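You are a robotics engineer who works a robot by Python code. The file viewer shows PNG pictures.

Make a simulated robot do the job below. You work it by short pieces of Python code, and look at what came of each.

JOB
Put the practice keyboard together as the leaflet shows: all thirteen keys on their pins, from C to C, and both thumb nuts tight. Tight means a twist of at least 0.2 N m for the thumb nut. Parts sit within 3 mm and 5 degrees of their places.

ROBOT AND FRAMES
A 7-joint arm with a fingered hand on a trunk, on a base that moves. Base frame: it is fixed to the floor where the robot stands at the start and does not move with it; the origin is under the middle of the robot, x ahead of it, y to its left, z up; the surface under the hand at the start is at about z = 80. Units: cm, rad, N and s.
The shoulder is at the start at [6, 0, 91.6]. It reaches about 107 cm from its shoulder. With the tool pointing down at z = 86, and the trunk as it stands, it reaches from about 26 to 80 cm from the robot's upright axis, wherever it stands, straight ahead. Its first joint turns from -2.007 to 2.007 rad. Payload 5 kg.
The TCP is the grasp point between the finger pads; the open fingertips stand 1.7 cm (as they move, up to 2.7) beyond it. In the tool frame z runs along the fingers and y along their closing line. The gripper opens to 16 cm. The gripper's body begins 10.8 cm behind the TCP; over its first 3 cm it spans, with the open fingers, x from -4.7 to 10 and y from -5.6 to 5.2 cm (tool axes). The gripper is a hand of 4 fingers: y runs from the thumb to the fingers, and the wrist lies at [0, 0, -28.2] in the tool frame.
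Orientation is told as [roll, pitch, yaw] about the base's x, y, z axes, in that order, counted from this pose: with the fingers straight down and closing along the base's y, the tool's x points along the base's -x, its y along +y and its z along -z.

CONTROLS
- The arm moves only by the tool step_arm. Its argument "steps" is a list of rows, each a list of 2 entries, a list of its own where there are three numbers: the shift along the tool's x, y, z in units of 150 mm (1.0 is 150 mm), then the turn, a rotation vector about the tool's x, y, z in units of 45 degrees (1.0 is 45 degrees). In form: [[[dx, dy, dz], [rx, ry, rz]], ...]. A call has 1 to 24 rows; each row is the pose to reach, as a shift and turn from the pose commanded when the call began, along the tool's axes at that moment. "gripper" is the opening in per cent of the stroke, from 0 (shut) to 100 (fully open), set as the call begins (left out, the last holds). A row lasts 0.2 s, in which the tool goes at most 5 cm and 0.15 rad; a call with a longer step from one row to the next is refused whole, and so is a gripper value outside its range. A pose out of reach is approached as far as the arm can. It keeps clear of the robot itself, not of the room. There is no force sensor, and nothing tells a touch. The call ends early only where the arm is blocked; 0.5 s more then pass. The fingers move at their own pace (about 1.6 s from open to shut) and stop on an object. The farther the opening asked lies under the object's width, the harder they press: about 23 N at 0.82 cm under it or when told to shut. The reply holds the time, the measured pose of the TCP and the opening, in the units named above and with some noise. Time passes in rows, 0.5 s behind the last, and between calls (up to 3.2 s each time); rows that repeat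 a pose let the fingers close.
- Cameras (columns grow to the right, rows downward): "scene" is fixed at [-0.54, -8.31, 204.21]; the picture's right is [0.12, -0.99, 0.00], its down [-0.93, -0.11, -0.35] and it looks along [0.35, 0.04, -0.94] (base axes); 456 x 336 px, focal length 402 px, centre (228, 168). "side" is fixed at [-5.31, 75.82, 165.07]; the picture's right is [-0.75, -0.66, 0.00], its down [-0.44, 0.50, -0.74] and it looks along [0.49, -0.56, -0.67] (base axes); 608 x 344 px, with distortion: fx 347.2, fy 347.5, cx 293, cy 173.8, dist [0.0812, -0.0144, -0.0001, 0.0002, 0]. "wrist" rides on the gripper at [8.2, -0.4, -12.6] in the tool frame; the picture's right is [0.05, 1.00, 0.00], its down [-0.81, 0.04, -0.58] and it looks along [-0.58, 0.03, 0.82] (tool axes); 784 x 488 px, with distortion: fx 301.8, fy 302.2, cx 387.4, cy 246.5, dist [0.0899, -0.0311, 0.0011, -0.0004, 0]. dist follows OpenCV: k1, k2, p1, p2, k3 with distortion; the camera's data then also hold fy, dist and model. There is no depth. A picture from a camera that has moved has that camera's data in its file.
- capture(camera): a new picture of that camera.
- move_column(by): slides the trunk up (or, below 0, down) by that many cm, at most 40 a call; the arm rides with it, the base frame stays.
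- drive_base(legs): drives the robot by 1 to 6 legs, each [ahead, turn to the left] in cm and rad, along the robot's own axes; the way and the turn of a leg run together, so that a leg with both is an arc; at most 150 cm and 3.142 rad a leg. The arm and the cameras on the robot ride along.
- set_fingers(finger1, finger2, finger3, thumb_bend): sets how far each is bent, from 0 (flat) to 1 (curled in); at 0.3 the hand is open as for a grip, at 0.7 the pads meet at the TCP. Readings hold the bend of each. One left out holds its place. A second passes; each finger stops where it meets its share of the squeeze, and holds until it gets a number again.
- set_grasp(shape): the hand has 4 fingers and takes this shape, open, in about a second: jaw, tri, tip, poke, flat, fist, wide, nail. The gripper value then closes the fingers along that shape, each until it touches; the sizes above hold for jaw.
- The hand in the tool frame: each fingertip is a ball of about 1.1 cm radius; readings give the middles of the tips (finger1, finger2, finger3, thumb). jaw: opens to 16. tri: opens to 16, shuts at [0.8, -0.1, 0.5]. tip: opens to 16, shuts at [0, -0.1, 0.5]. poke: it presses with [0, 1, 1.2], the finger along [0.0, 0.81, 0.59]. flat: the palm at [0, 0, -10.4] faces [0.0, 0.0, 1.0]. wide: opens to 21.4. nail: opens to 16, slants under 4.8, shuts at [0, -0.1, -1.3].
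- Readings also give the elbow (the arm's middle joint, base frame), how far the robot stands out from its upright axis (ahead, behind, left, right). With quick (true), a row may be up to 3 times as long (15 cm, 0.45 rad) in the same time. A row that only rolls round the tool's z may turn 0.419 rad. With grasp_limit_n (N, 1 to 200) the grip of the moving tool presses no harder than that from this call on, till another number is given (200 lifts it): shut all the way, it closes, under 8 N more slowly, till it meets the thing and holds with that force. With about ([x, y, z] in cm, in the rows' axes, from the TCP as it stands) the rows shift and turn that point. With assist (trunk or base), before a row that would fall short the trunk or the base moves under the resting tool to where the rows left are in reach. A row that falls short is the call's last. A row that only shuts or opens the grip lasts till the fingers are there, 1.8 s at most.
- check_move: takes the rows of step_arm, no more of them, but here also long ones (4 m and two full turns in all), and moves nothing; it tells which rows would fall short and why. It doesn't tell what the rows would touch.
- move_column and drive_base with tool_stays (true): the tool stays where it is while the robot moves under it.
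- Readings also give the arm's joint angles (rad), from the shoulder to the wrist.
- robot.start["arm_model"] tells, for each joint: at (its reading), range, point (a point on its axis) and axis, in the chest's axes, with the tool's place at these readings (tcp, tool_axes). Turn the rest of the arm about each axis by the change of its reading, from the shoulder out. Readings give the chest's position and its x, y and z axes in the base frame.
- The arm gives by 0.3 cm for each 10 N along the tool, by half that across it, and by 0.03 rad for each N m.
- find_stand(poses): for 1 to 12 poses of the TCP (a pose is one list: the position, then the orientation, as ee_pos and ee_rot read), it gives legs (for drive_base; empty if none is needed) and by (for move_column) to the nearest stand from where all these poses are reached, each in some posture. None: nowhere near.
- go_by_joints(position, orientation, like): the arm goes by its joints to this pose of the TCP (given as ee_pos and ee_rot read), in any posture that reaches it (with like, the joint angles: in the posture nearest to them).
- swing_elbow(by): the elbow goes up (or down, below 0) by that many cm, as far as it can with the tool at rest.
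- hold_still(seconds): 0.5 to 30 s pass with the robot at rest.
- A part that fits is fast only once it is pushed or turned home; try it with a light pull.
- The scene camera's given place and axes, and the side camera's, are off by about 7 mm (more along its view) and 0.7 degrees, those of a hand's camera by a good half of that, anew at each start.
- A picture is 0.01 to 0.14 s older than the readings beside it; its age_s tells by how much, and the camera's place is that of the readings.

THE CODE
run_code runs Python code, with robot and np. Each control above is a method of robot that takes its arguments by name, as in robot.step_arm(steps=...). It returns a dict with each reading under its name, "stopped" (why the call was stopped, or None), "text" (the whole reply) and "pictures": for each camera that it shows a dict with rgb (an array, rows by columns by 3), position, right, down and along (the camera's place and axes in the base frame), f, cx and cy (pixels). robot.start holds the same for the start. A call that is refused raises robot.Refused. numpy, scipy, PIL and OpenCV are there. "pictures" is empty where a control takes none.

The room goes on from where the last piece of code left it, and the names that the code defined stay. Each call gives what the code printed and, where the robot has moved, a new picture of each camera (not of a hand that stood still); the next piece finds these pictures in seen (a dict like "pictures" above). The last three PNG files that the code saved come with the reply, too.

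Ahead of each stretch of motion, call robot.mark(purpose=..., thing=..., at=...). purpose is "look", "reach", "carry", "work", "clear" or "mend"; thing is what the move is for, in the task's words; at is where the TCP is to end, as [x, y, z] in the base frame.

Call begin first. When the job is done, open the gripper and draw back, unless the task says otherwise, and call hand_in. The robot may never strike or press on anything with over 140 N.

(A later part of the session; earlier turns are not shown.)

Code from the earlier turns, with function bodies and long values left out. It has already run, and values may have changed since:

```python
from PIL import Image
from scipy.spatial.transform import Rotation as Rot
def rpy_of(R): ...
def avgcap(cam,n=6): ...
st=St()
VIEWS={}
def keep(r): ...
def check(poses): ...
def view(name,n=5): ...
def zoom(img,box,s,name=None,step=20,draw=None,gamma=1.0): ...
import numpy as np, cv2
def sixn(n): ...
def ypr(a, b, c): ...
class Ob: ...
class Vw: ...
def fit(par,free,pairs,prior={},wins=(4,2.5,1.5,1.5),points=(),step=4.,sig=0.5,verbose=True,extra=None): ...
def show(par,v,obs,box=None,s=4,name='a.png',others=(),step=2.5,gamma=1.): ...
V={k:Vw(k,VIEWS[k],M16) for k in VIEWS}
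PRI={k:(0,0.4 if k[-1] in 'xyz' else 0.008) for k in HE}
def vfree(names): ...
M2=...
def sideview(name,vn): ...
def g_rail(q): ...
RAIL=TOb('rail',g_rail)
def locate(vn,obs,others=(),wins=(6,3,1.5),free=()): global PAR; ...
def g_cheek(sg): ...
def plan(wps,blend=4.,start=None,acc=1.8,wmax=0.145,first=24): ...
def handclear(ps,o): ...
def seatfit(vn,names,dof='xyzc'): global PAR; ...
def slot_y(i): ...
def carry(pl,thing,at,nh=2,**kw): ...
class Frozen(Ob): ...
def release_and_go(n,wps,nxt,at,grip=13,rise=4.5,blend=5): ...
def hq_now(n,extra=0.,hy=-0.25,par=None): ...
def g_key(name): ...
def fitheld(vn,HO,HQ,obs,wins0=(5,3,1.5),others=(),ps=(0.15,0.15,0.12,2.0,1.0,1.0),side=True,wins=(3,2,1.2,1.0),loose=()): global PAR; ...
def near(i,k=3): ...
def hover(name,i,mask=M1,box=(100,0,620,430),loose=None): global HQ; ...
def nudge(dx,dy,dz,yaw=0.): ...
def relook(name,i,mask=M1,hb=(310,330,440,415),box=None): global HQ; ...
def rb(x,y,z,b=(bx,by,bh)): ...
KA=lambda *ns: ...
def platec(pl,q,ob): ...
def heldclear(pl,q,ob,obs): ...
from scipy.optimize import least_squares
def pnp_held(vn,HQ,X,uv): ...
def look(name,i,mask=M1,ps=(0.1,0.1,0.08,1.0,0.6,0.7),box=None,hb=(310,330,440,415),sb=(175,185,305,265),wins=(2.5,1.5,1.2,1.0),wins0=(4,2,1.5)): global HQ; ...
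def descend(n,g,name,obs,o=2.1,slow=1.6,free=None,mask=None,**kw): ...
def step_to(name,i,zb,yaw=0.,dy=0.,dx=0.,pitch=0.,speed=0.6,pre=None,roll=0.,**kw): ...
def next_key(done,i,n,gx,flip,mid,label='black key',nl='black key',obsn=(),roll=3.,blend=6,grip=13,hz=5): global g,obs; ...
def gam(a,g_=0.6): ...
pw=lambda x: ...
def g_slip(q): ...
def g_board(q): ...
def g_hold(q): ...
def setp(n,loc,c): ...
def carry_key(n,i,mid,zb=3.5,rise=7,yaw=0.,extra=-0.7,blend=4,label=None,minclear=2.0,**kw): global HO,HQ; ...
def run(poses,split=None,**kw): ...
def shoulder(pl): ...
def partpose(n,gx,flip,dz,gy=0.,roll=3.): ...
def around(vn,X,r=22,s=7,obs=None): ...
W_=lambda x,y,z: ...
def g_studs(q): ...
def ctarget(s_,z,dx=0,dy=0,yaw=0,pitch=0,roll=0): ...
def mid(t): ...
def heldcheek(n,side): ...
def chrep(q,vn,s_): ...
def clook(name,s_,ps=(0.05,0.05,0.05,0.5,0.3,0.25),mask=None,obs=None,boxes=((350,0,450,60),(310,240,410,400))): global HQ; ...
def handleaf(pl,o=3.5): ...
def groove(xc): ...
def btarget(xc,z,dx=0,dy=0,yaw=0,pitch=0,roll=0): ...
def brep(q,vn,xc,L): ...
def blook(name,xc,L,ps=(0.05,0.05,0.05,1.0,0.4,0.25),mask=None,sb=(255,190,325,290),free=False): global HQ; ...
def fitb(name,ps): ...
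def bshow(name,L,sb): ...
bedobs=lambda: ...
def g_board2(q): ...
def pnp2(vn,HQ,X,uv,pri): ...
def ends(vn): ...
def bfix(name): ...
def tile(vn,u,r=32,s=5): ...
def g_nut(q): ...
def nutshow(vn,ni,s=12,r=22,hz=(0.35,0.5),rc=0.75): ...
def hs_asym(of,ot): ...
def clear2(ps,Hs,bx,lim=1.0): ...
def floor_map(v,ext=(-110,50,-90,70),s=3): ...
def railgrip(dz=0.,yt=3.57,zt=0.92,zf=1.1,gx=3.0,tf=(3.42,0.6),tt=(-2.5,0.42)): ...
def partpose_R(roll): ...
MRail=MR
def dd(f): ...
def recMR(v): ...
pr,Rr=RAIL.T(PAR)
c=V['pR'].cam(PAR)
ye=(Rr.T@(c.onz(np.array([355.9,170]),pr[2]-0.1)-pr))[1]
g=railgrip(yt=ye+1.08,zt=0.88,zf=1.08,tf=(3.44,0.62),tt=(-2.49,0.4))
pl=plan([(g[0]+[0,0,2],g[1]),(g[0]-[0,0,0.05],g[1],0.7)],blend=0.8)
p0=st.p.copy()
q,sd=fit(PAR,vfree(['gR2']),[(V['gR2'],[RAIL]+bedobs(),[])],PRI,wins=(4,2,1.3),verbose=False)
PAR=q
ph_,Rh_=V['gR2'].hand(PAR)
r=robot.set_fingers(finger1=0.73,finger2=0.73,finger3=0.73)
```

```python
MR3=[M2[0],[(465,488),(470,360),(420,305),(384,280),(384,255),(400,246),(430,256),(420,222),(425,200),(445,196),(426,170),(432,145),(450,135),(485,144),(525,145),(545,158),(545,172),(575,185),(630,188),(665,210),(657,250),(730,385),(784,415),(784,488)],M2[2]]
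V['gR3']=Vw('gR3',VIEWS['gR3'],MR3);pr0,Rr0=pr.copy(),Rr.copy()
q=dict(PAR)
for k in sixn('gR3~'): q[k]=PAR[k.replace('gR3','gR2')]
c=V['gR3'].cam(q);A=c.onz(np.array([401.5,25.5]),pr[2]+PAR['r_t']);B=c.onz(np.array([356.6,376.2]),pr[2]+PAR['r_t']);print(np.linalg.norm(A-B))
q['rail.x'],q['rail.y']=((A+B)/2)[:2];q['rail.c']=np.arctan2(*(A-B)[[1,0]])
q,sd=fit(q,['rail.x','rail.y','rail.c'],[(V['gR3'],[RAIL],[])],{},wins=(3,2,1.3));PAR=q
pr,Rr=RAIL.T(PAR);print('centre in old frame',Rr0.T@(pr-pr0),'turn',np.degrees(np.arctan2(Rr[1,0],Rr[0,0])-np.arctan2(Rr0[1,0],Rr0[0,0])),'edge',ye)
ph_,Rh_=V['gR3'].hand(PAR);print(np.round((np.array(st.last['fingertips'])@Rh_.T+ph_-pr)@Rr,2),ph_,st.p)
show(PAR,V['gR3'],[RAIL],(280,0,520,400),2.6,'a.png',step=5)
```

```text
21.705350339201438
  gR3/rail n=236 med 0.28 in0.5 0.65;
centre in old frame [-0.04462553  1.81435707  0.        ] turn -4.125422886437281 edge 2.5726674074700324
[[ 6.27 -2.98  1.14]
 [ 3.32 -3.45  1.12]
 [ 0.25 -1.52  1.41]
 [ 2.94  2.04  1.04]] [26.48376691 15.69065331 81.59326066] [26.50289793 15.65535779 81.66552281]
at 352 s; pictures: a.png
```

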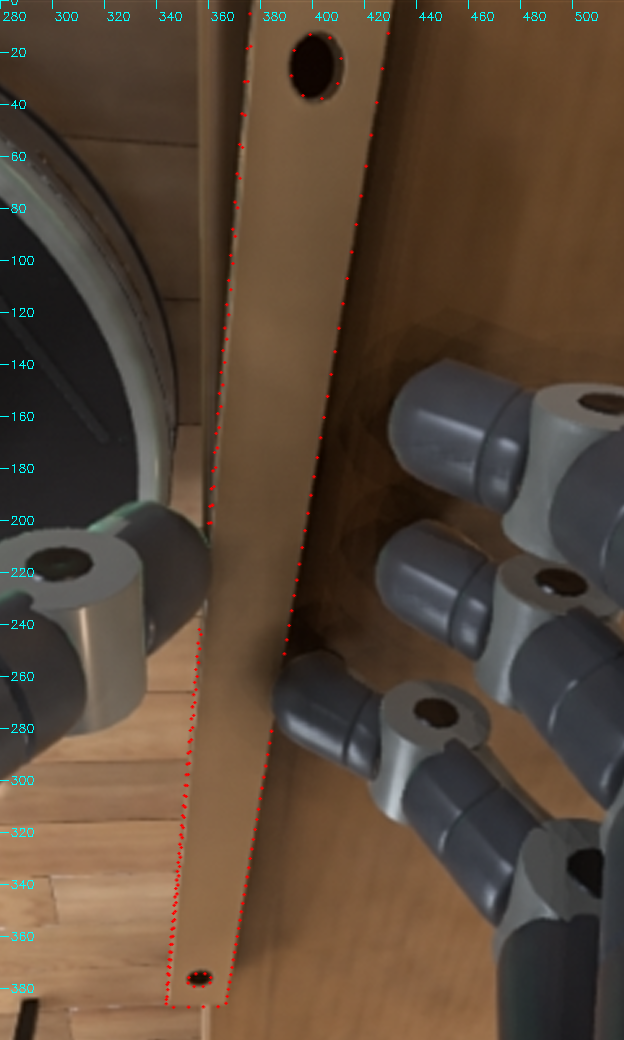

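```python
robot.mark(purpose='mend',thing='stop rail',at=[26.2,15.6,81.7])
# st.p is 0.2 above the commanded pose because of the contact; go back to the commanded one
st.p=st.p-[0,0,0.19]
tgt=st.p+0.35*Rr0[:,1];tgt[2]=81.69
run([(tgt,st.R)],gripper=18);print(st.last['fingertips'])
run([(st.p,st.R)]*3,gripper=6);print(st.last['fingertips'],st.last['bend'])
MG=[[(100,488),(152,310),(146,280),(175,248),(250,238),(272,228),(276,208),(320,198),(340,190),(363,196),(371,215),(366,235),(347,257),(345,278),(296,298),(273,315),(282,440),(282,488)],
[(470,488),(474,360),(430,305),(398,282),(398,252),(410,245),(402,222),(408,200),(430,196),(408,176),(410,145),(432,135),(470,144),(510,143),(527,158),(530,172),(558,183),(612,186),(644,210),(640,250),(730,385),(784,415),(784,488)],M2[2]]
view('gR4',4);V['gR4']=Vw('gR4',VIEWS['gR4'],MG)
Image.fromarray(VIEWS['gR4']['rgb'].astype(np.uint8)).crop((220,0,560,420)).resize((850,1050),Image.BICUBIC).save('a.png')
```

```text
t 352.6 pos [26.11, 15.57, 81.74] rpy [ 4.010e+00  6.000e-02 -7.523e+01] open 2.77 stop None | err [-0.05  0.    0.05] [ 0.15  0.27 -0.  ] q [-0.021, 0.349, -0.037, 2.505, -0.182, 0.264, 0.632]
[[3.04, 2.96, 0.7], [-0.01, 3.1, 0.78], [-3.0, 0.98, 0.43], [0.05, -2.72, 0.42]]
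t 353.7 pos [25.68, 15.37, 81.73] rpy [  3.67   0.   -75.4 ] open 1.76 stop None | err [-0.48 -0.2   0.04] [ 0.    0.58 -0.18] q [-0.014, 0.349, -0.028, 2.506, -0.176, 0.274, 0.625]
[[2.97, 1.15, 0.31], [0.02, 1.48, 0.3], [-2.98, 0.65, 0.31], [0.03, -1.77, 0.19]] [0.7, 0.69, 0.72, 0.66]
at 354 s; pictures: scene, wrist, side, a.png
```

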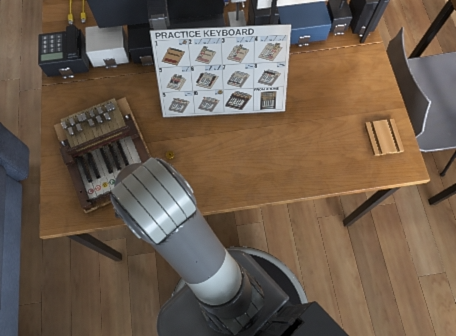

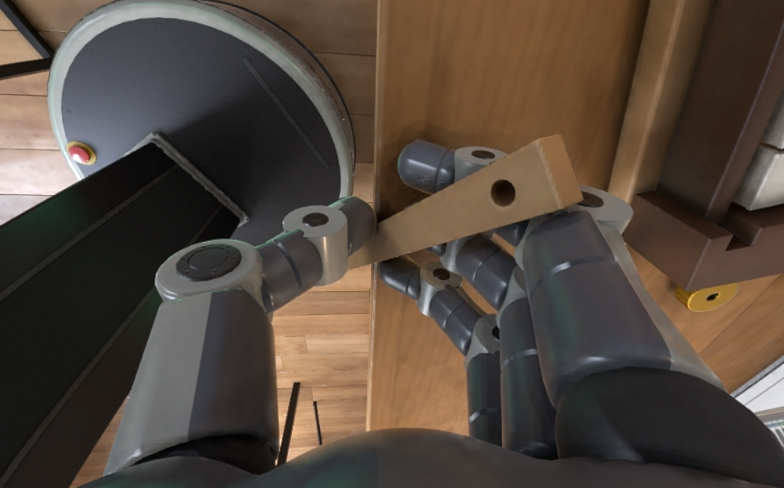

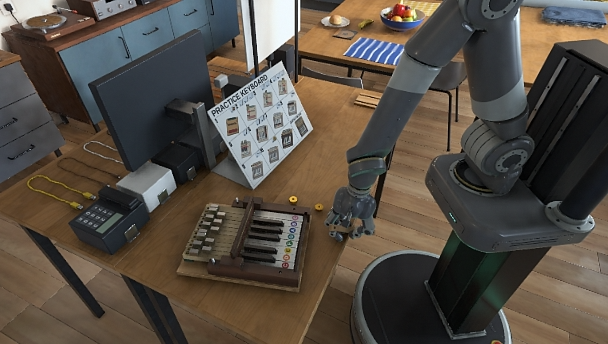

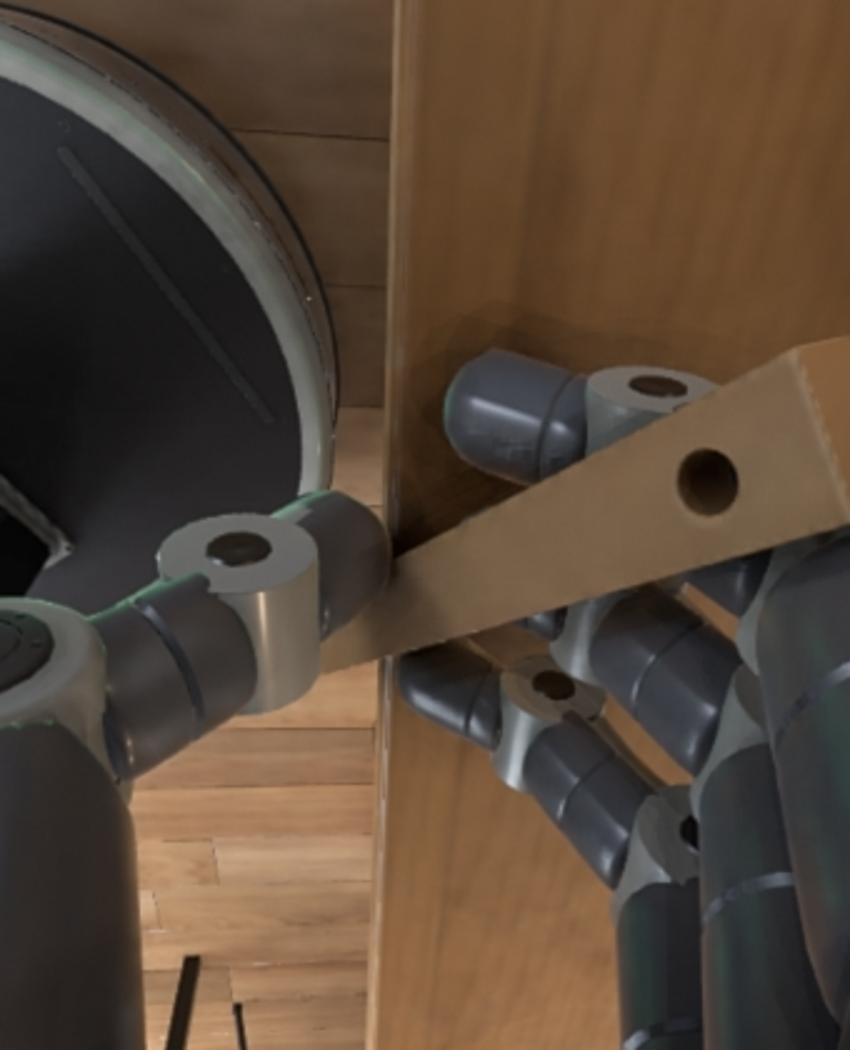

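```python
print(st.last['text'][:900])
view('xR',5);V['xR']=Vw('xR',VIEWS['xR'],None)
ps_=avgcap('side',6);V['xRs']=Vw('xRs',ps_,None,'side');pc_=avgcap('scene',6);V['xRc']=Vw('xRc',pc_,None,'scene')
zoom(gam(V['xR'].img,0.7),(240,110,640,330),3.2,'a.png')
zoom(gam(V['xRs'].img,0.7),(310,185,395,270),13,'b.png')
zoom(gam(V['xRc'].img,0.7),(100,160,240,280),8,'c.png')
```

```text
time: 353.7
ee_pos: [25.68, 15.37, 81.73]
ee_rot: [0.064, 0.0, -1.316]
opening: 1.76
shape: jaw
bend: [0.7, 0.69, 0.72, 0.66]
fingertips: [[2.97, 1.15, 0.31], [0.02, 1.48, 0.3], [-2.98, 0.65, 0.31], [0.03, -1.77, 0.19]]
joint angles: [-0.014, 0.349, -0.028, 2.506, -0.176, 0.274, 0.625]
elbow: [13.63, 3.95, 146.31]
joints allow a turn about the tool's z of: [4.014, -4.538]
trunk travel left (down, up): [-72.3, 26.7]
robot x, y, heading: [-1.05, -13.28, 0.857]
stands out: [47.0, 30.2, 34.5, 34.5]
chest position: [-1.15, -13.5, 111.52]
chest axes: [[0.6538, 0.7567, 0.0005], [-0.7567, 0.6538, -0.0005], [-0.0007, 0.0, 1.0]]
at 354 s; pictures: a.png, b.png, c.png
```

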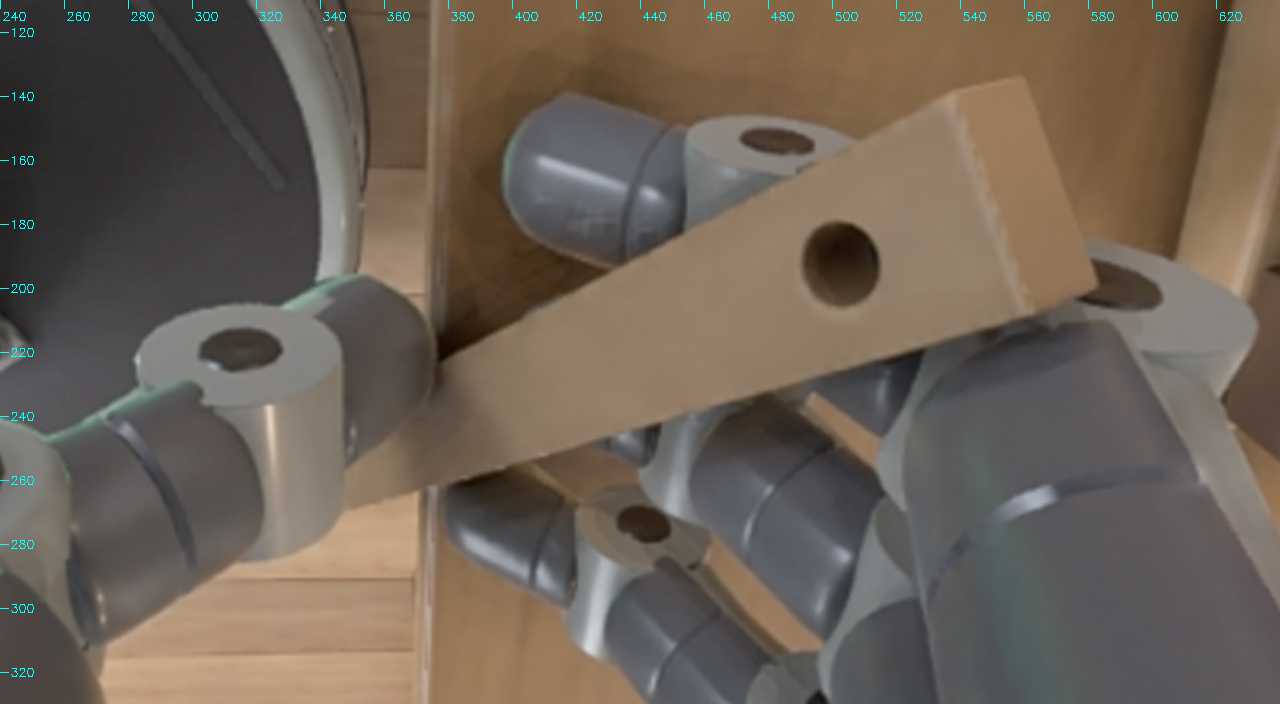

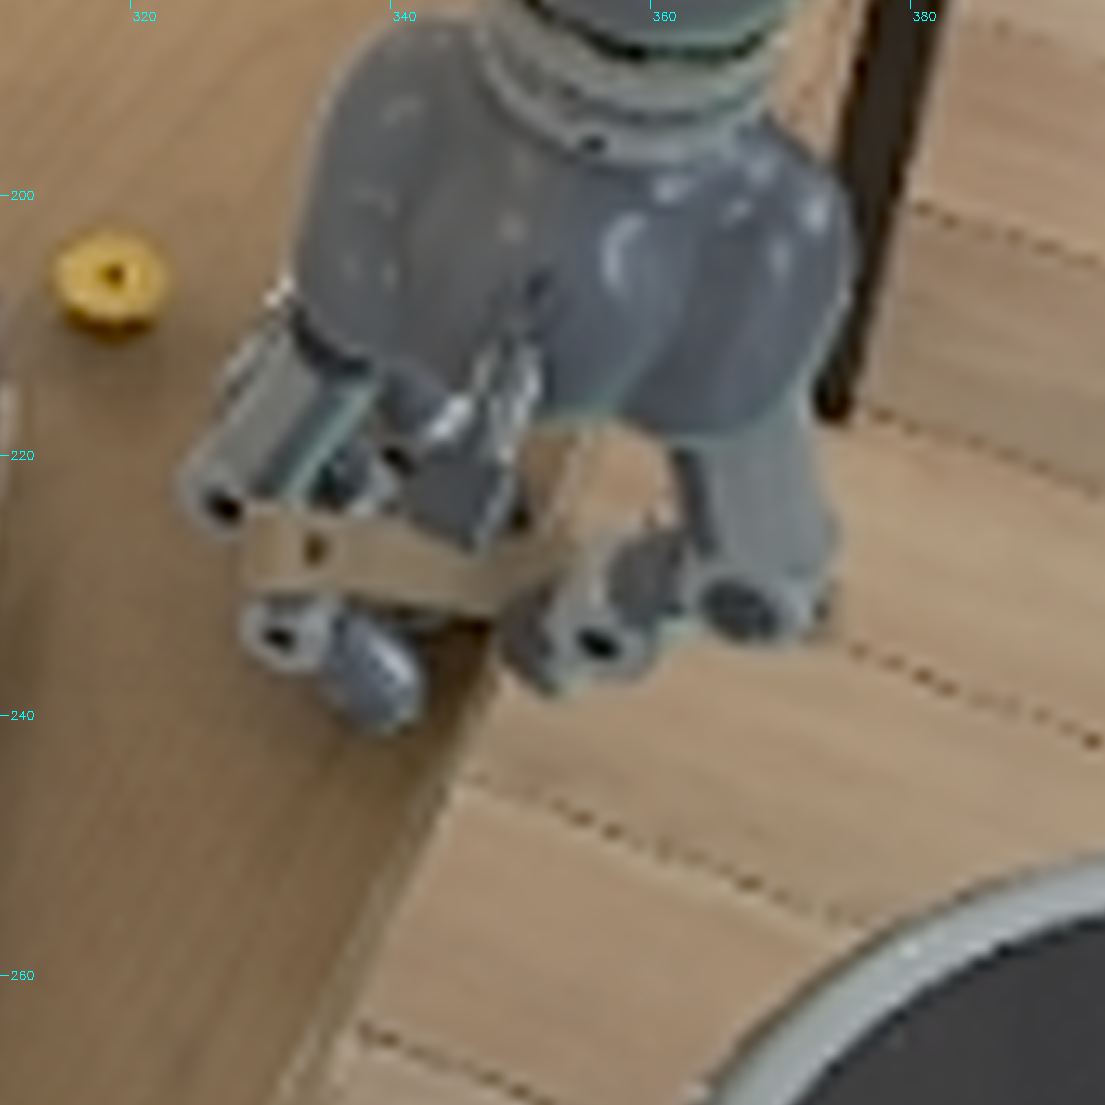

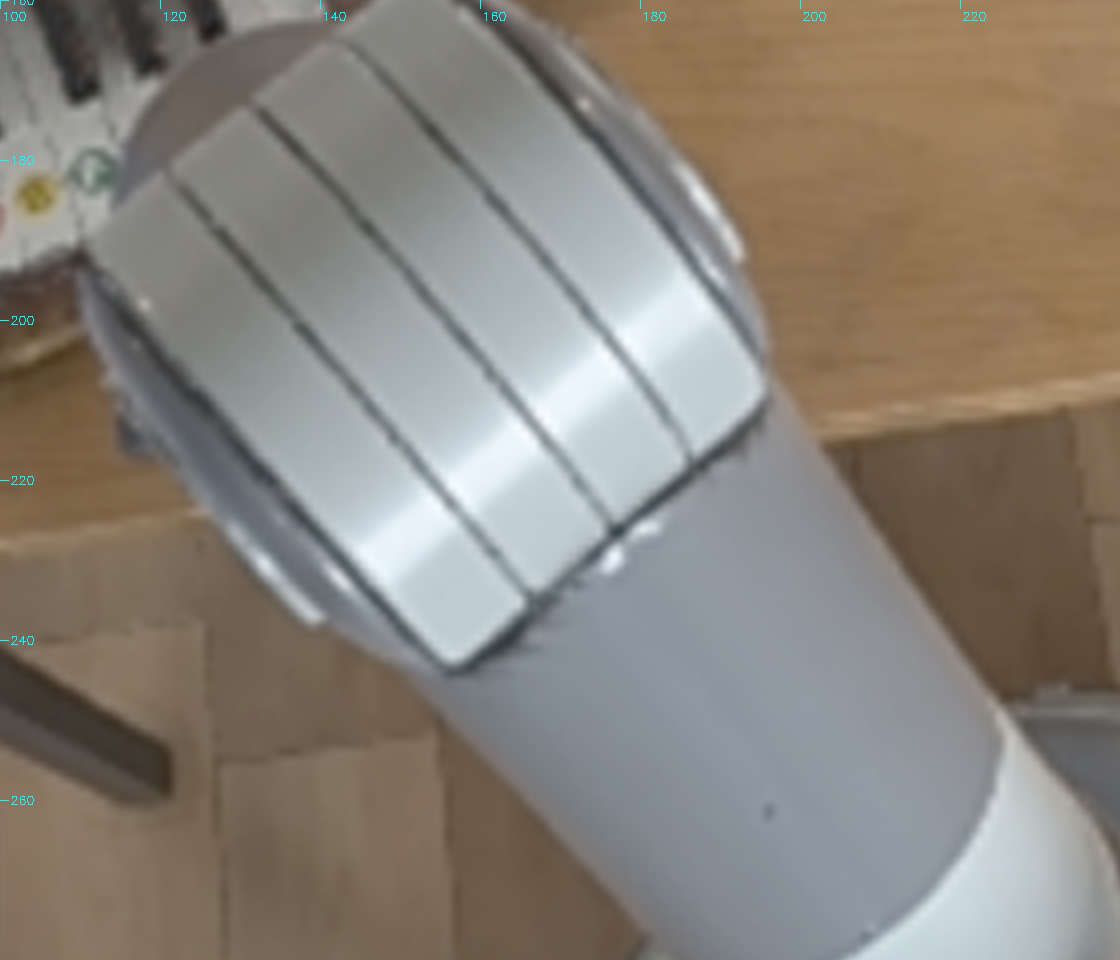

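```python
for k in sixn('xR~'): PAR[k]=PAR[k.replace('xR','gR2')]
cw=V['xR'].cam(PAR);cs=V['xRs'].cam(PAR);ph_,Rh_=V['xR'].hand(PAR)
Lr=PAR['r_d']/2+PAR['r_e'];w_=PAR['r_w']/2;t_=PAR['r_t']
Xp=np.array([(Lr,w_,t_),(Lr,-w_,t_),(Lr,w_,0),(Lr,-w_,0),(PAR['r_d']/2,0,t_)]);Up=np.array([(536.9,140.3),(562.8,208.7),(559.4,134.1),(582.8,199.4),(502.8,192.5)])-0.5
lines=[((w_,t_),np.array([(377.5,222.5),(452.5,182.5)])-0.5),((-w_,t_),np.array([(348.1,269.7),(458.8,238.1)])-0.5)]
def res(x):
    R=Rot.from_rotvec(x[3:]).as_matrix();W=lambda X:np.array(X)@R.T+x[:3]
    r=list((cw.proj(W(Xp))-Up).ravel())
    for (y,z),U in lines:
        P_=cw.proj(W([(s,y,z) for s in np.linspace(-8,12,200)]))
        for u in U:
            i=np.argmin(np.linalg.norm(P_-u,axis=1));i=min(i,198);d=P_[i+1]-P_[i];d/=np.linalg.norm(d);r.append(d[0]*(u-P_[i])[1]-d[1]*(u-P_[i])[0])
    r+=list((cs.proj(W([Xp[4]]))[0]-[333.7,226.8])*2)
    return np.array(r)
best=None
for yaw in(70,50):
  for pit in(-30,-50):
    x0=np.r_[ph_+[0,-1,-1],Rot.from_matrix(ypr(0,np.radians(pit),np.radians(yaw))).as_rotvec()]
    s=least_squares(res,x0)
    if best is None or s.cost<best.cost: best=s
x=best.x;Rx=Rot.from_rotvec(x[3:]).as_matrix();px=x[:3];print(best.cost,best.fun.round(1))
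print('centre',px.round(2),'rpy',np.degrees(Rot.from_matrix(Rx).as_euler('xyz')).round(1))
print('table frame (old rail frame; edge at y=%.2f): centre'%ye,(Rr0.T@(px-pr0)).round(2),'axes\n',(Rr0.T@Rx).round(2))
print('tool frame centre',(Rh_.T@(px-ph_)).round(2),'\n',(Rh_.T@Rx).round(2))
tips=np.array(st.last['fingertips'])@Rh_.T+ph_;print('tips in rail',((tips-px)@Rx).round(2));print('tips in table',((tips-pr0)@Rr0).round(2))
E=np.array([(s,ye,0) for s in np.linspace(-4,4,17)])@Rr0.T+pr0;print('edge in rail',((E-px)@Rx).round(2))
PAR.update(dict(zip(sixn('xr.'),[*px,*Rot.from_matrix(Rx).as_euler('xyz')])));XR=Ob('xr',RAIL.gf)
show(PAR,V['xR'],[XR],(140,110,640,380),2.6,'a.png',step=5,gamma=0.7);show(PAR,V['xRs'],[XR],(310,185,395,270),12,'b.png',step=2,gamma=0.7)
```

```text
3.8305468568717815 [ 0.6 -0.9  0.   0.2 -0.7 -0.3 -0.2  0.1  0.1  0.5 -0.4 -1.3  0.6  0.2
  1.   1.5]
centre [25.58 12.24 79.21] rpy [-45.6 -38.8  73.2]
table frame (old rail frame; edge at y=2.57): centre [-0.05  2.93 -0.77] axes
 [[ 0.66  0.75  0.  ]
 [-0.41  0.36  0.84]
 [ 0.63 -0.56  0.55]]
tool frame centre [-3.01 -1.    2.38] 
 [[ 0.66  0.75 -0.  ]
 [ 0.45 -0.4  -0.8 ]
 [-0.6   0.53 -0.6 ]]
tips in rail [[ 6.17  2.53 -0.51]
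 [ 4.37  0.18 -0.76]
 [ 2.   -1.73 -0.1 ]
 [ 2.99  1.42  1.91]]
tips in table [[ 5.94  0.91  1.41]
 [ 2.99  0.58  1.45]
 [-0.01  1.41  1.4 ]
 [ 3.    3.83  1.36]]
edge in rail [[-2.   -3.51  0.11]
 [-1.67 -3.14  0.11]
 [-1.33 -2.76  0.11]
 [-1.   -2.39  0.11]
 [-0.67 -2.02  0.11]
 [-0.34 -1.64  0.11]
 [-0.   -1.27  0.11]
 [ 0.33 -0.89  0.11]
 [ 0.66 -0.52  0.11]
 [ 0.99 -0.15  0.11]
 [ 1.33  0.23  0.11]
 [ 1.66  0.6   0.11]
 [ 1.99  0.97  0.11]
 [ 2.32  1.35  0.11]
 [ 2.65  1.72  0.11]
 [ 2.99  2.09  0.11]
 [ 3.32  2.47  0.12]]
at 354 s; pictures: a.png, b.png
```

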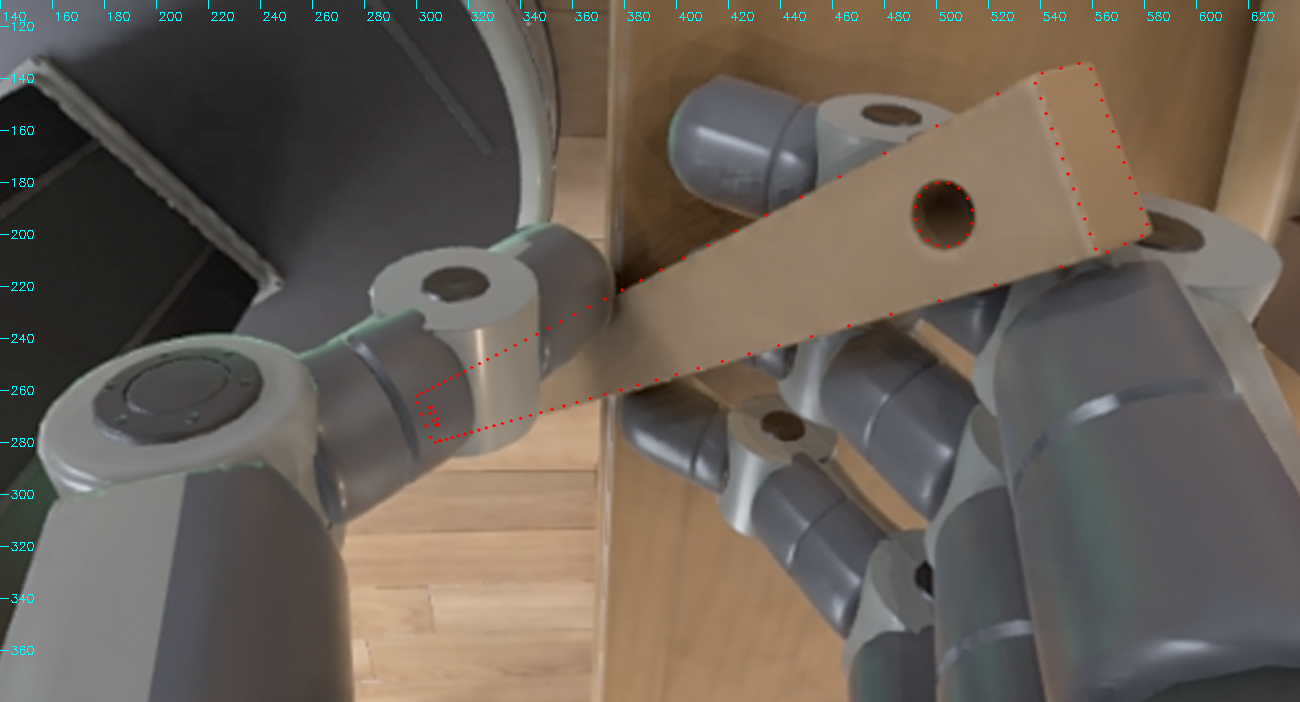

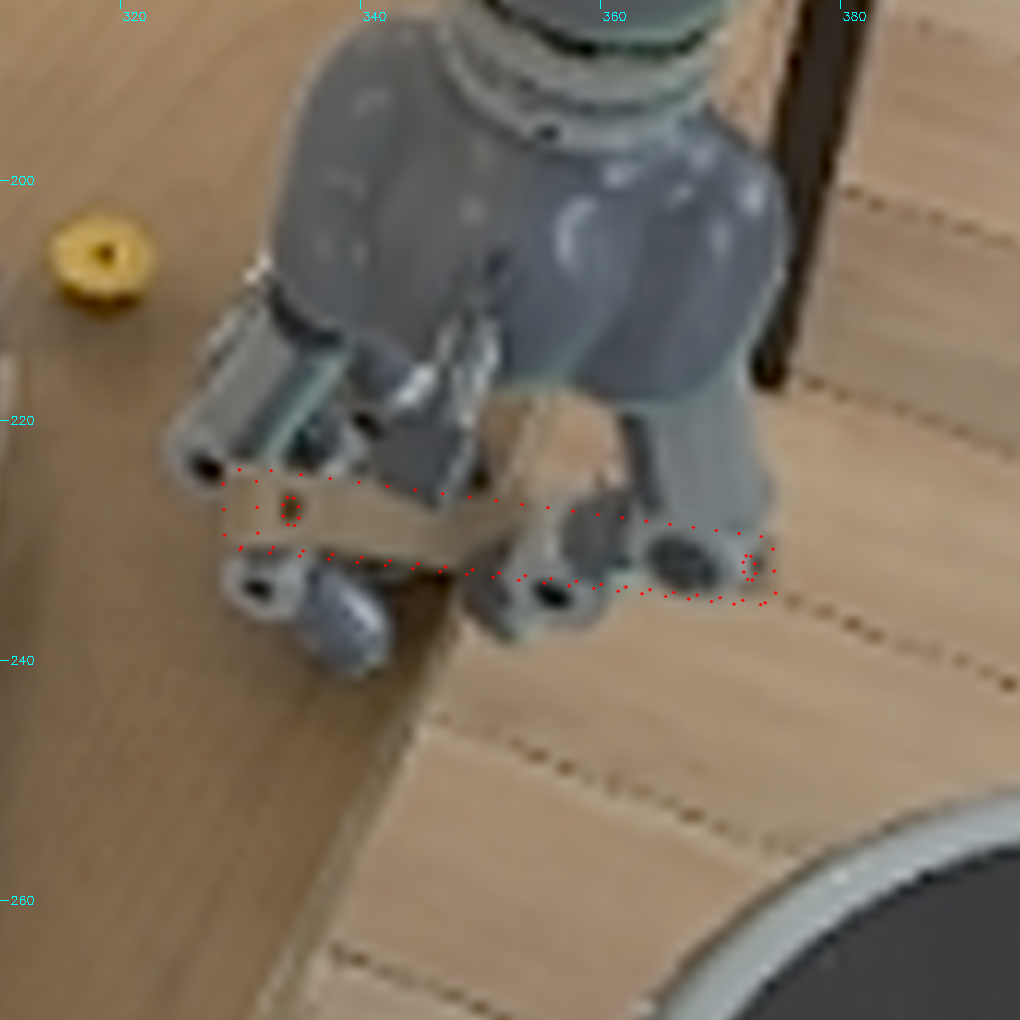

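```python
def g_rail2(q):
    g=g_rail(q);return g
def xfit(name,side=True,wins=(6,3,1.5,1.2),mask=None,ps=(0.3,3.),obs=()):
    global PAR
    view(name,4);V[name]=Vw(name,VIEWS[name],mask)
    for k in sixn(name+'~'): PAR[k]=0.
    ph,Rh=V[name].hand(PAR);t,Rr_=xfit.inh;p=ph+Rh@t;R=Rh@Rr_
    q=dict(PAR);q.update(dict(zip(sixn('xr.'),[*p,*Rot.from_matrix(R).as_euler('xyz')])))
    pairs=[(V[name],[XR],[])]
    V[name+'s']=Vw(name+'s',avgcap('side',4),None,'side')
    pri={k:(q[k],ps[0] if k[-1] in 'xyz' else np.radians(ps[1])) for k in sixn('xr.')}
    q,sd=fit(q,sixn('xr.'),pairs,pri,wins=wins,step=3,verbose=True);PAR=q
    xrep(name)
def xrep(name,box=(140,60,700,400)):
    ph,Rh=V[name].hand(PAR);p,R=XR.T(PAR);xfit.inh=(Rh.T@(p-ph),Rh.T@R)
    print('in hand',xfit.inh[0].round(2),'x',xfit.inh[1][:,0].round(2),'z',xfit.inh[1][:,2].round(2),'| table',(Rr0.T@(p-pr0)).round(2),'x',(Rr0.T@R[:,0]).round(2),'z',(Rr0.T@R[:,2]).round(2))
    tips=np.array(st.last['fingertips'])@Rh.T+ph;print('tips in rail',((tips-p)@R).round(2).tolist(),st.last['bend'],'hand err',(Rr0.T@(ph-st.p)).round(2))
    e0=(pr0+Rr0@[0,ye,0.1]-p)@R;ed=Rr0[:,0]@R;s_=-e0[1]/ed[1];print('edge crosses centre line at',(e0+s_*ed).round(2))
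    show(PAR,V[name],[XR],box,2.3,'a.png',step=6,gamma=0.7)
    u=V[name+'s'].cam(PAR).proj(p[None])[0].astype(int);show(PAR,V[name+'s'],[XR],(u[0]-45,u[1]-45,u[0]+45,u[1]+35),10,'b.png',step=3,gamma=0.7)
xfit.inh=(Rh_.T@(px-ph_),Rh_.T@Rx)
robot.mark(purpose='mend',thing='stop rail',at=list(map(float,st.p+Rx[:,0]*10)))
r=robot.set_fingers(finger1=0.635,finger2=0.71,thumb_bend=0.70);keep(r);print(r['ee_pos'],r['fingertips'],r['bend'])
MX=[[(100,488),(152,310),(146,280),(175,248),(250,238),(276,228),(280,208),(320,198),(345,190),(370,196),(381,215),(378,238),(352,262),(350,280),(300,300),(273,315),(282,440),(282,488)],M2[2]]
xfit('x1',mask=MX)
```

```text
[26.08, 15.55, 81.69] [[2.99, 2.53, 0.53], [0.01, 0.88, 0.51], [-2.97, 0.12, 0.07], [0.0, -1.27, 0.41]] [0.63, 0.71, 0.74, 0.7]
  x1/xr n=17 med 0.38 in0.5 0.59;
in hand [-3.28 -0.99  2.56] x [ 0.67  0.46 -0.58] z [ 0.02 -0.8  -0.6 ] | table [-0.24  2.4  -0.86] x [ 0.67 -0.42  0.61] z [0.02 0.84 0.55]
tips in rail [[7.01, 2.17, -1.43], [4.26, 0.59, -0.17], [2.17, -1.56, 0.63], [3.32, 1.38, 1.6]] [0.63, 0.71, 0.74, 0.7] hand err [0.02 0.08 0.06]
edge crosses centre line at [0.96 0.   0.68]
at 356 s; pictures: scene, wrist, side, a.png, b.png
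```

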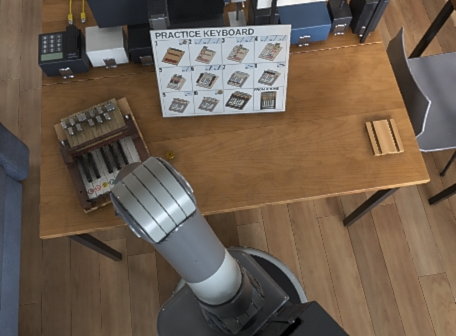

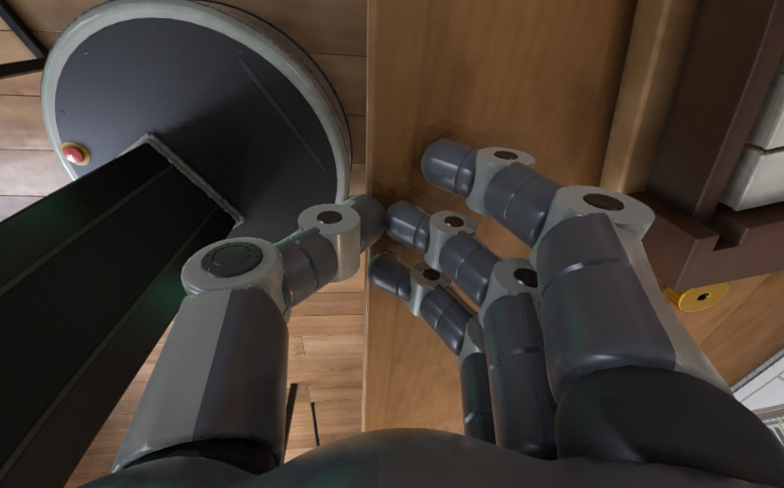

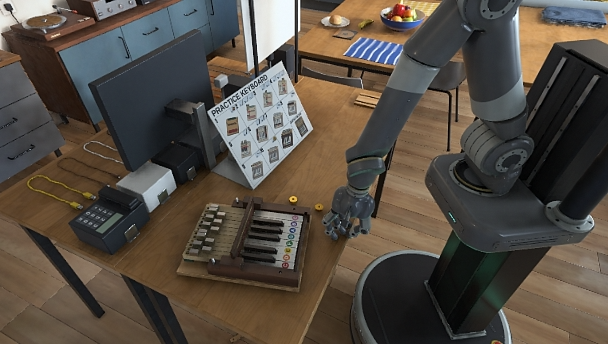

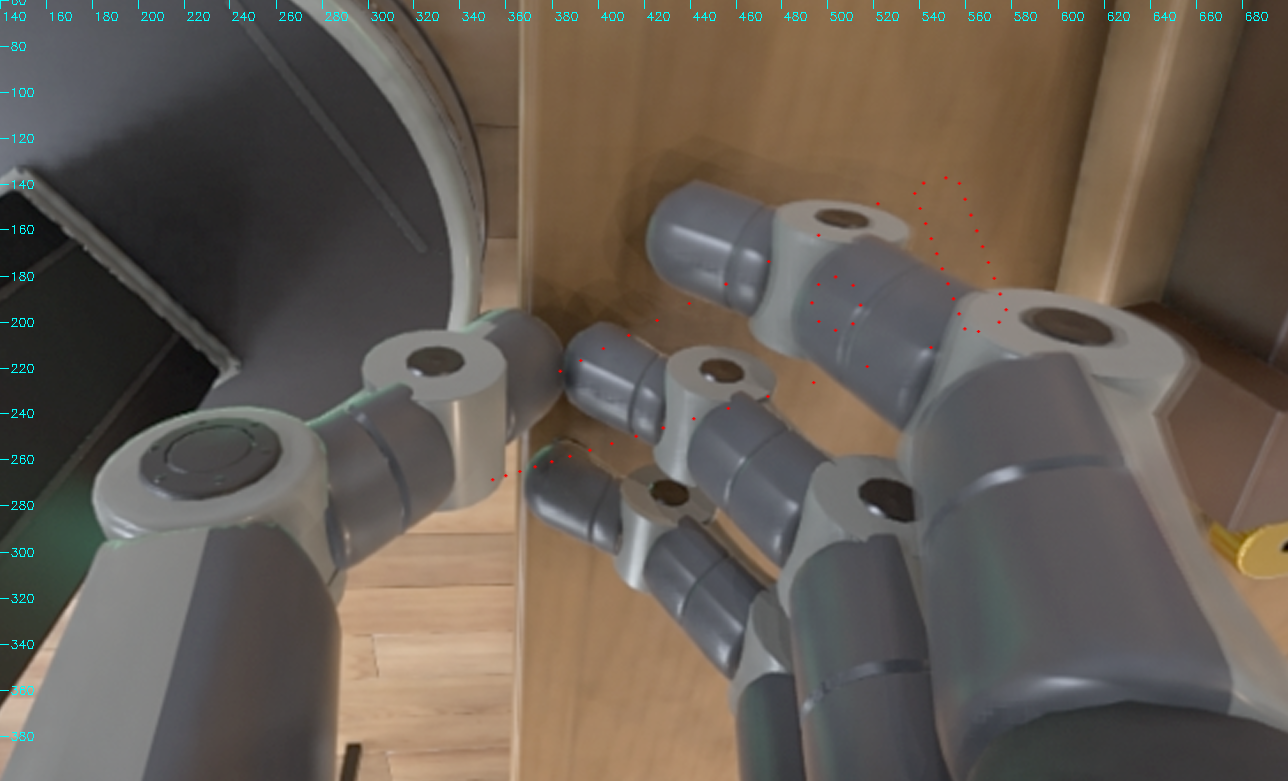

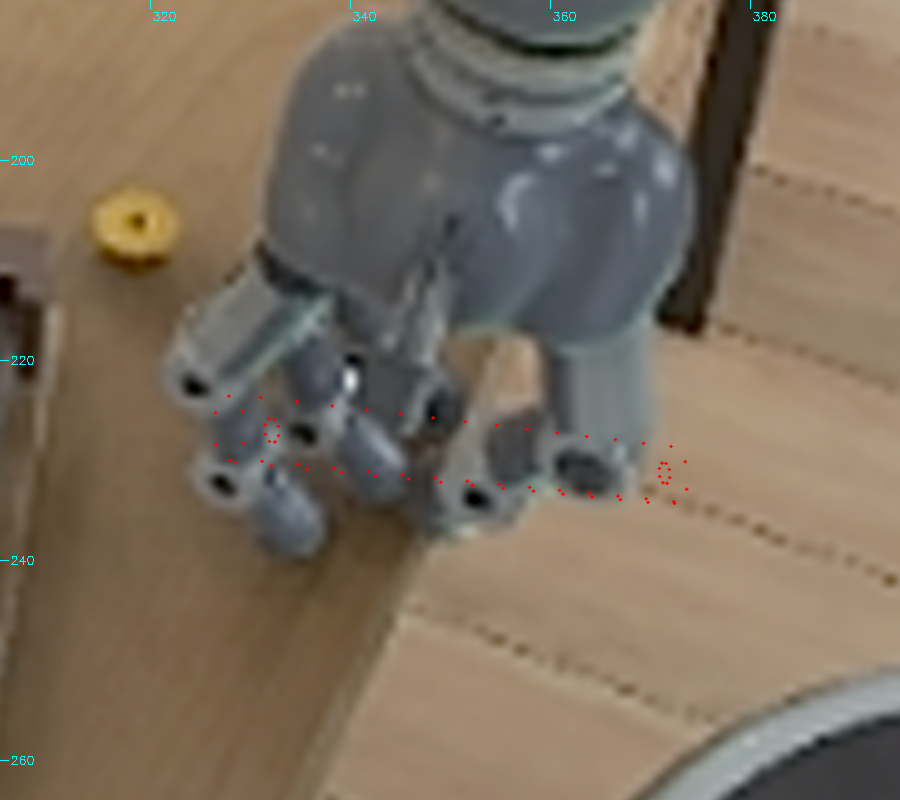

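```python
Image.fromarray(gam(V['x1'].img,0.8).astype(np.uint8)).resize((1568,976),Image.BICUBIC).save('a.png')
zoom(gam(V['x1s'].img,0.7),(280,120,608,344),4,'b.png')
pc_=avgcap('scene',6);V['x1c']=Vw('x1c',pc_,None,'scene');zoom(gam(V['x1c'].img,0.7),(0,170,456,336),3.2,'c.png')
```

```text
at 356 s; pictures: a.png, b.png, c.png
```

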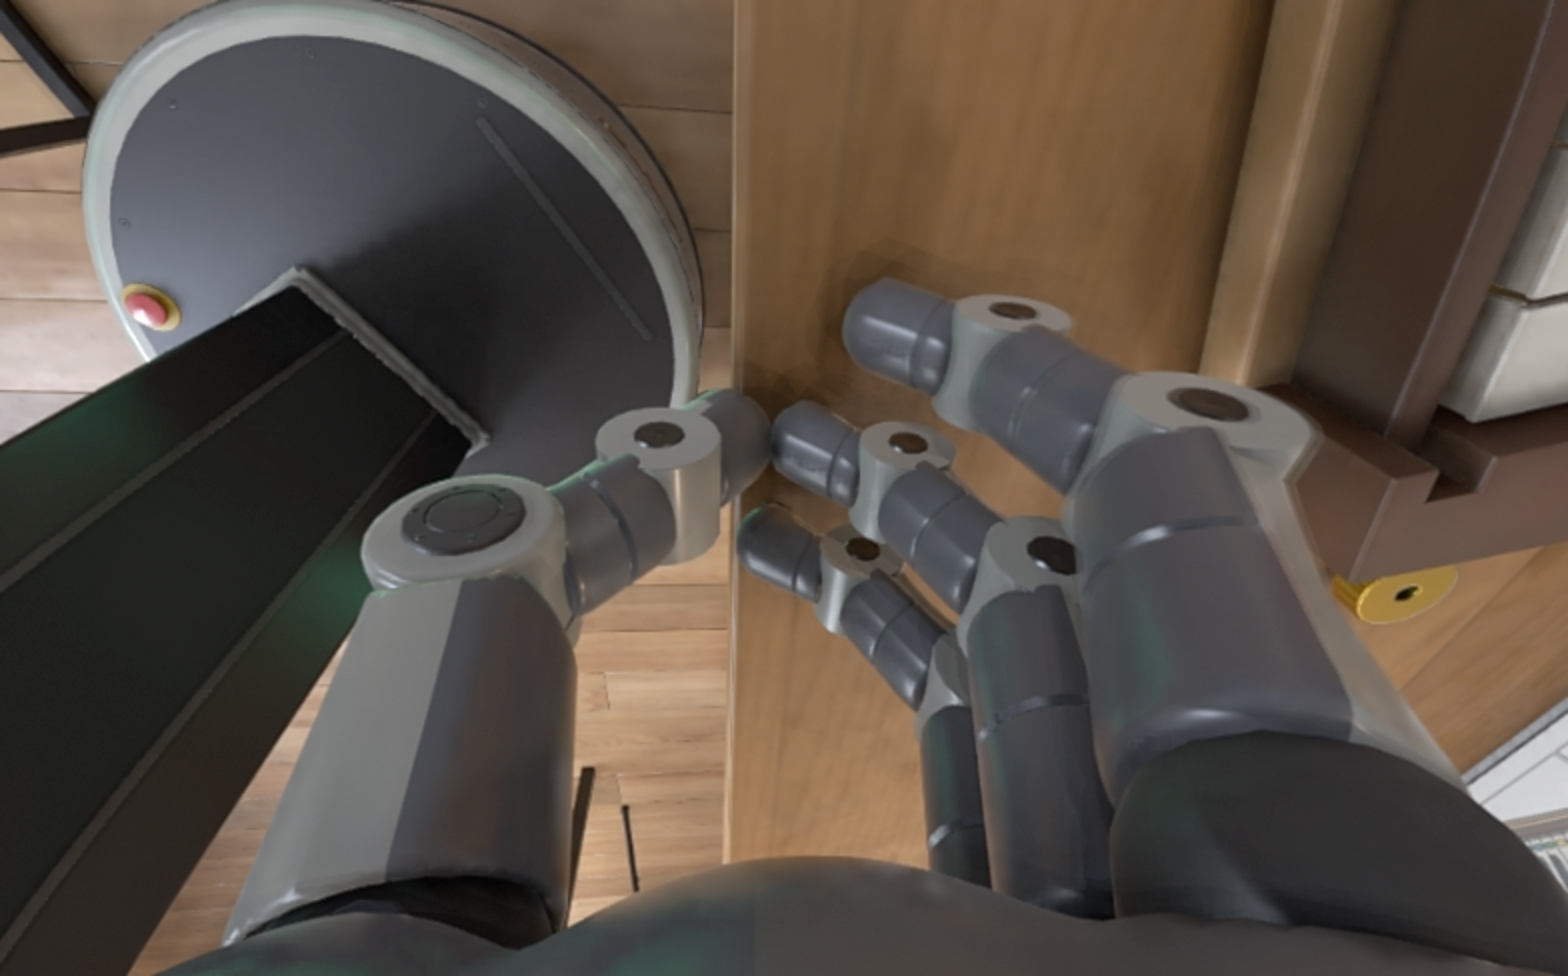

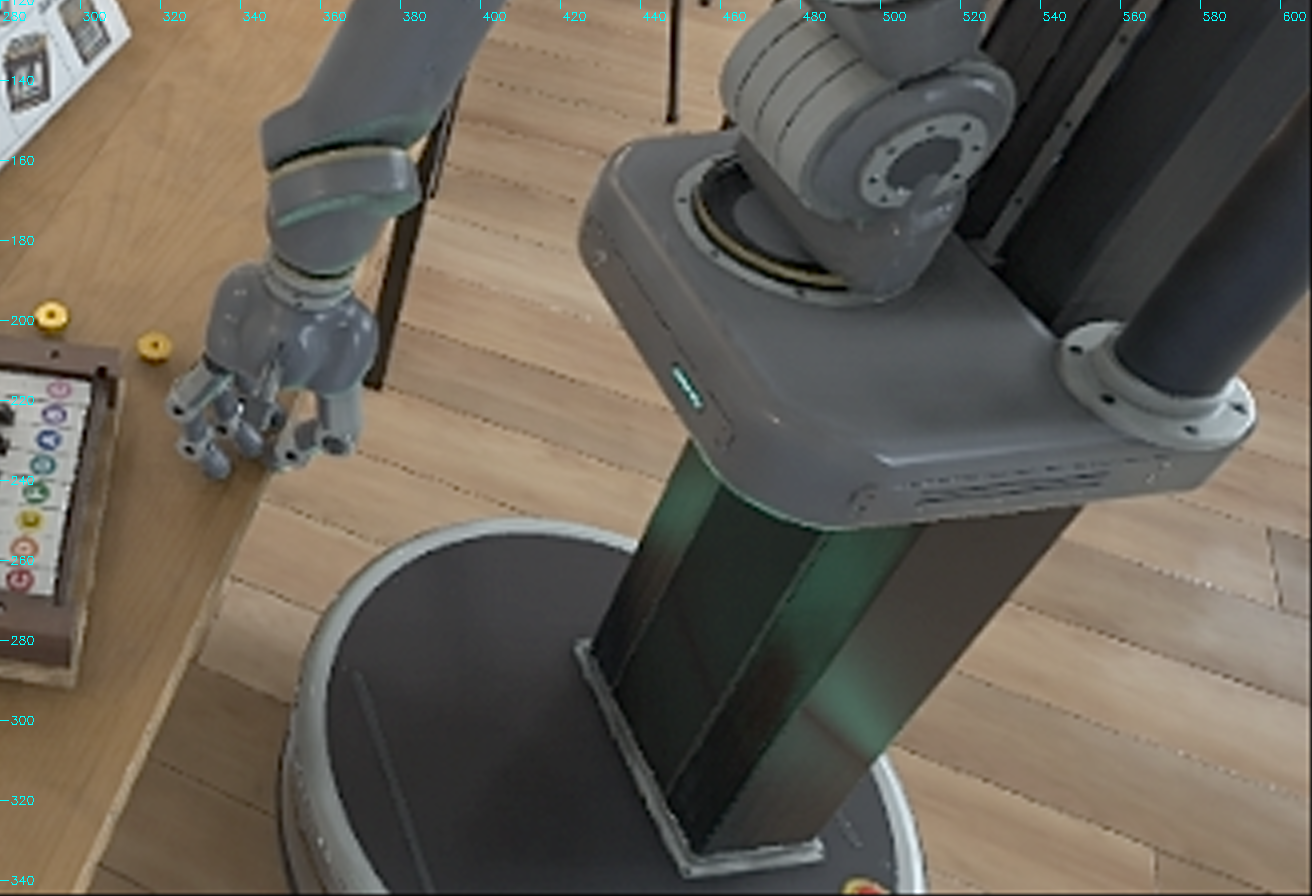

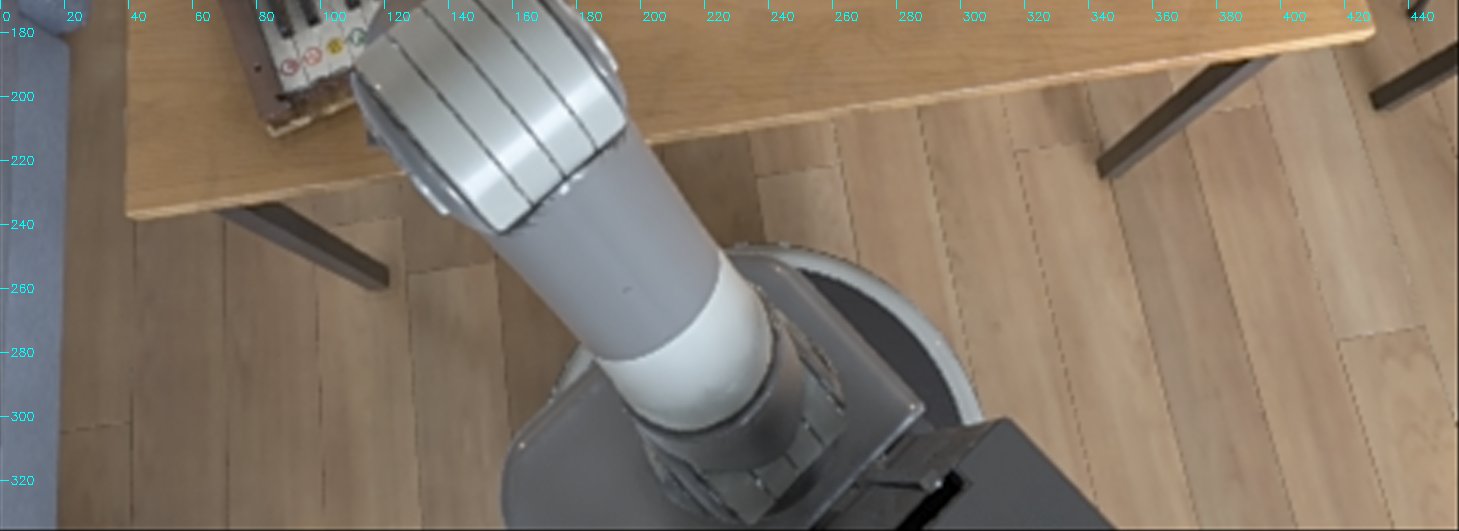

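```python
def dif(a,b):
    a=cv2.GaussianBlur(a.astype(np.float32),(0,0),0.8);b=cv2.GaussianBlur(b.astype(np.float32),(0,0),0.8);b*=a.mean()/b.mean()
    return np.clip(np.abs(a-b).max(2)*10,0,255).astype(np.uint8)
A=cv2.resize(dif(V['xRs'].img,V['x1s'].img),None,fx=2,fy=2);B=cv2.resize(dif(V['xRc'].img,V['x1c'].img),None,fx=2,fy=2)
Image.fromarray(np.vstack([A,np.pad(B,((0,0),(0,A.shape[1]-B.shape[1])))])).save('a.png')
ims=[floor_map(V[n],ext=(-70,90,-80,80)) for n in('x1s','x1c','x1')]
Image.fromarray(np.hstack(ims)).save('b.png')
```

```text
at 356 s; pictures: a.png, b.png
```

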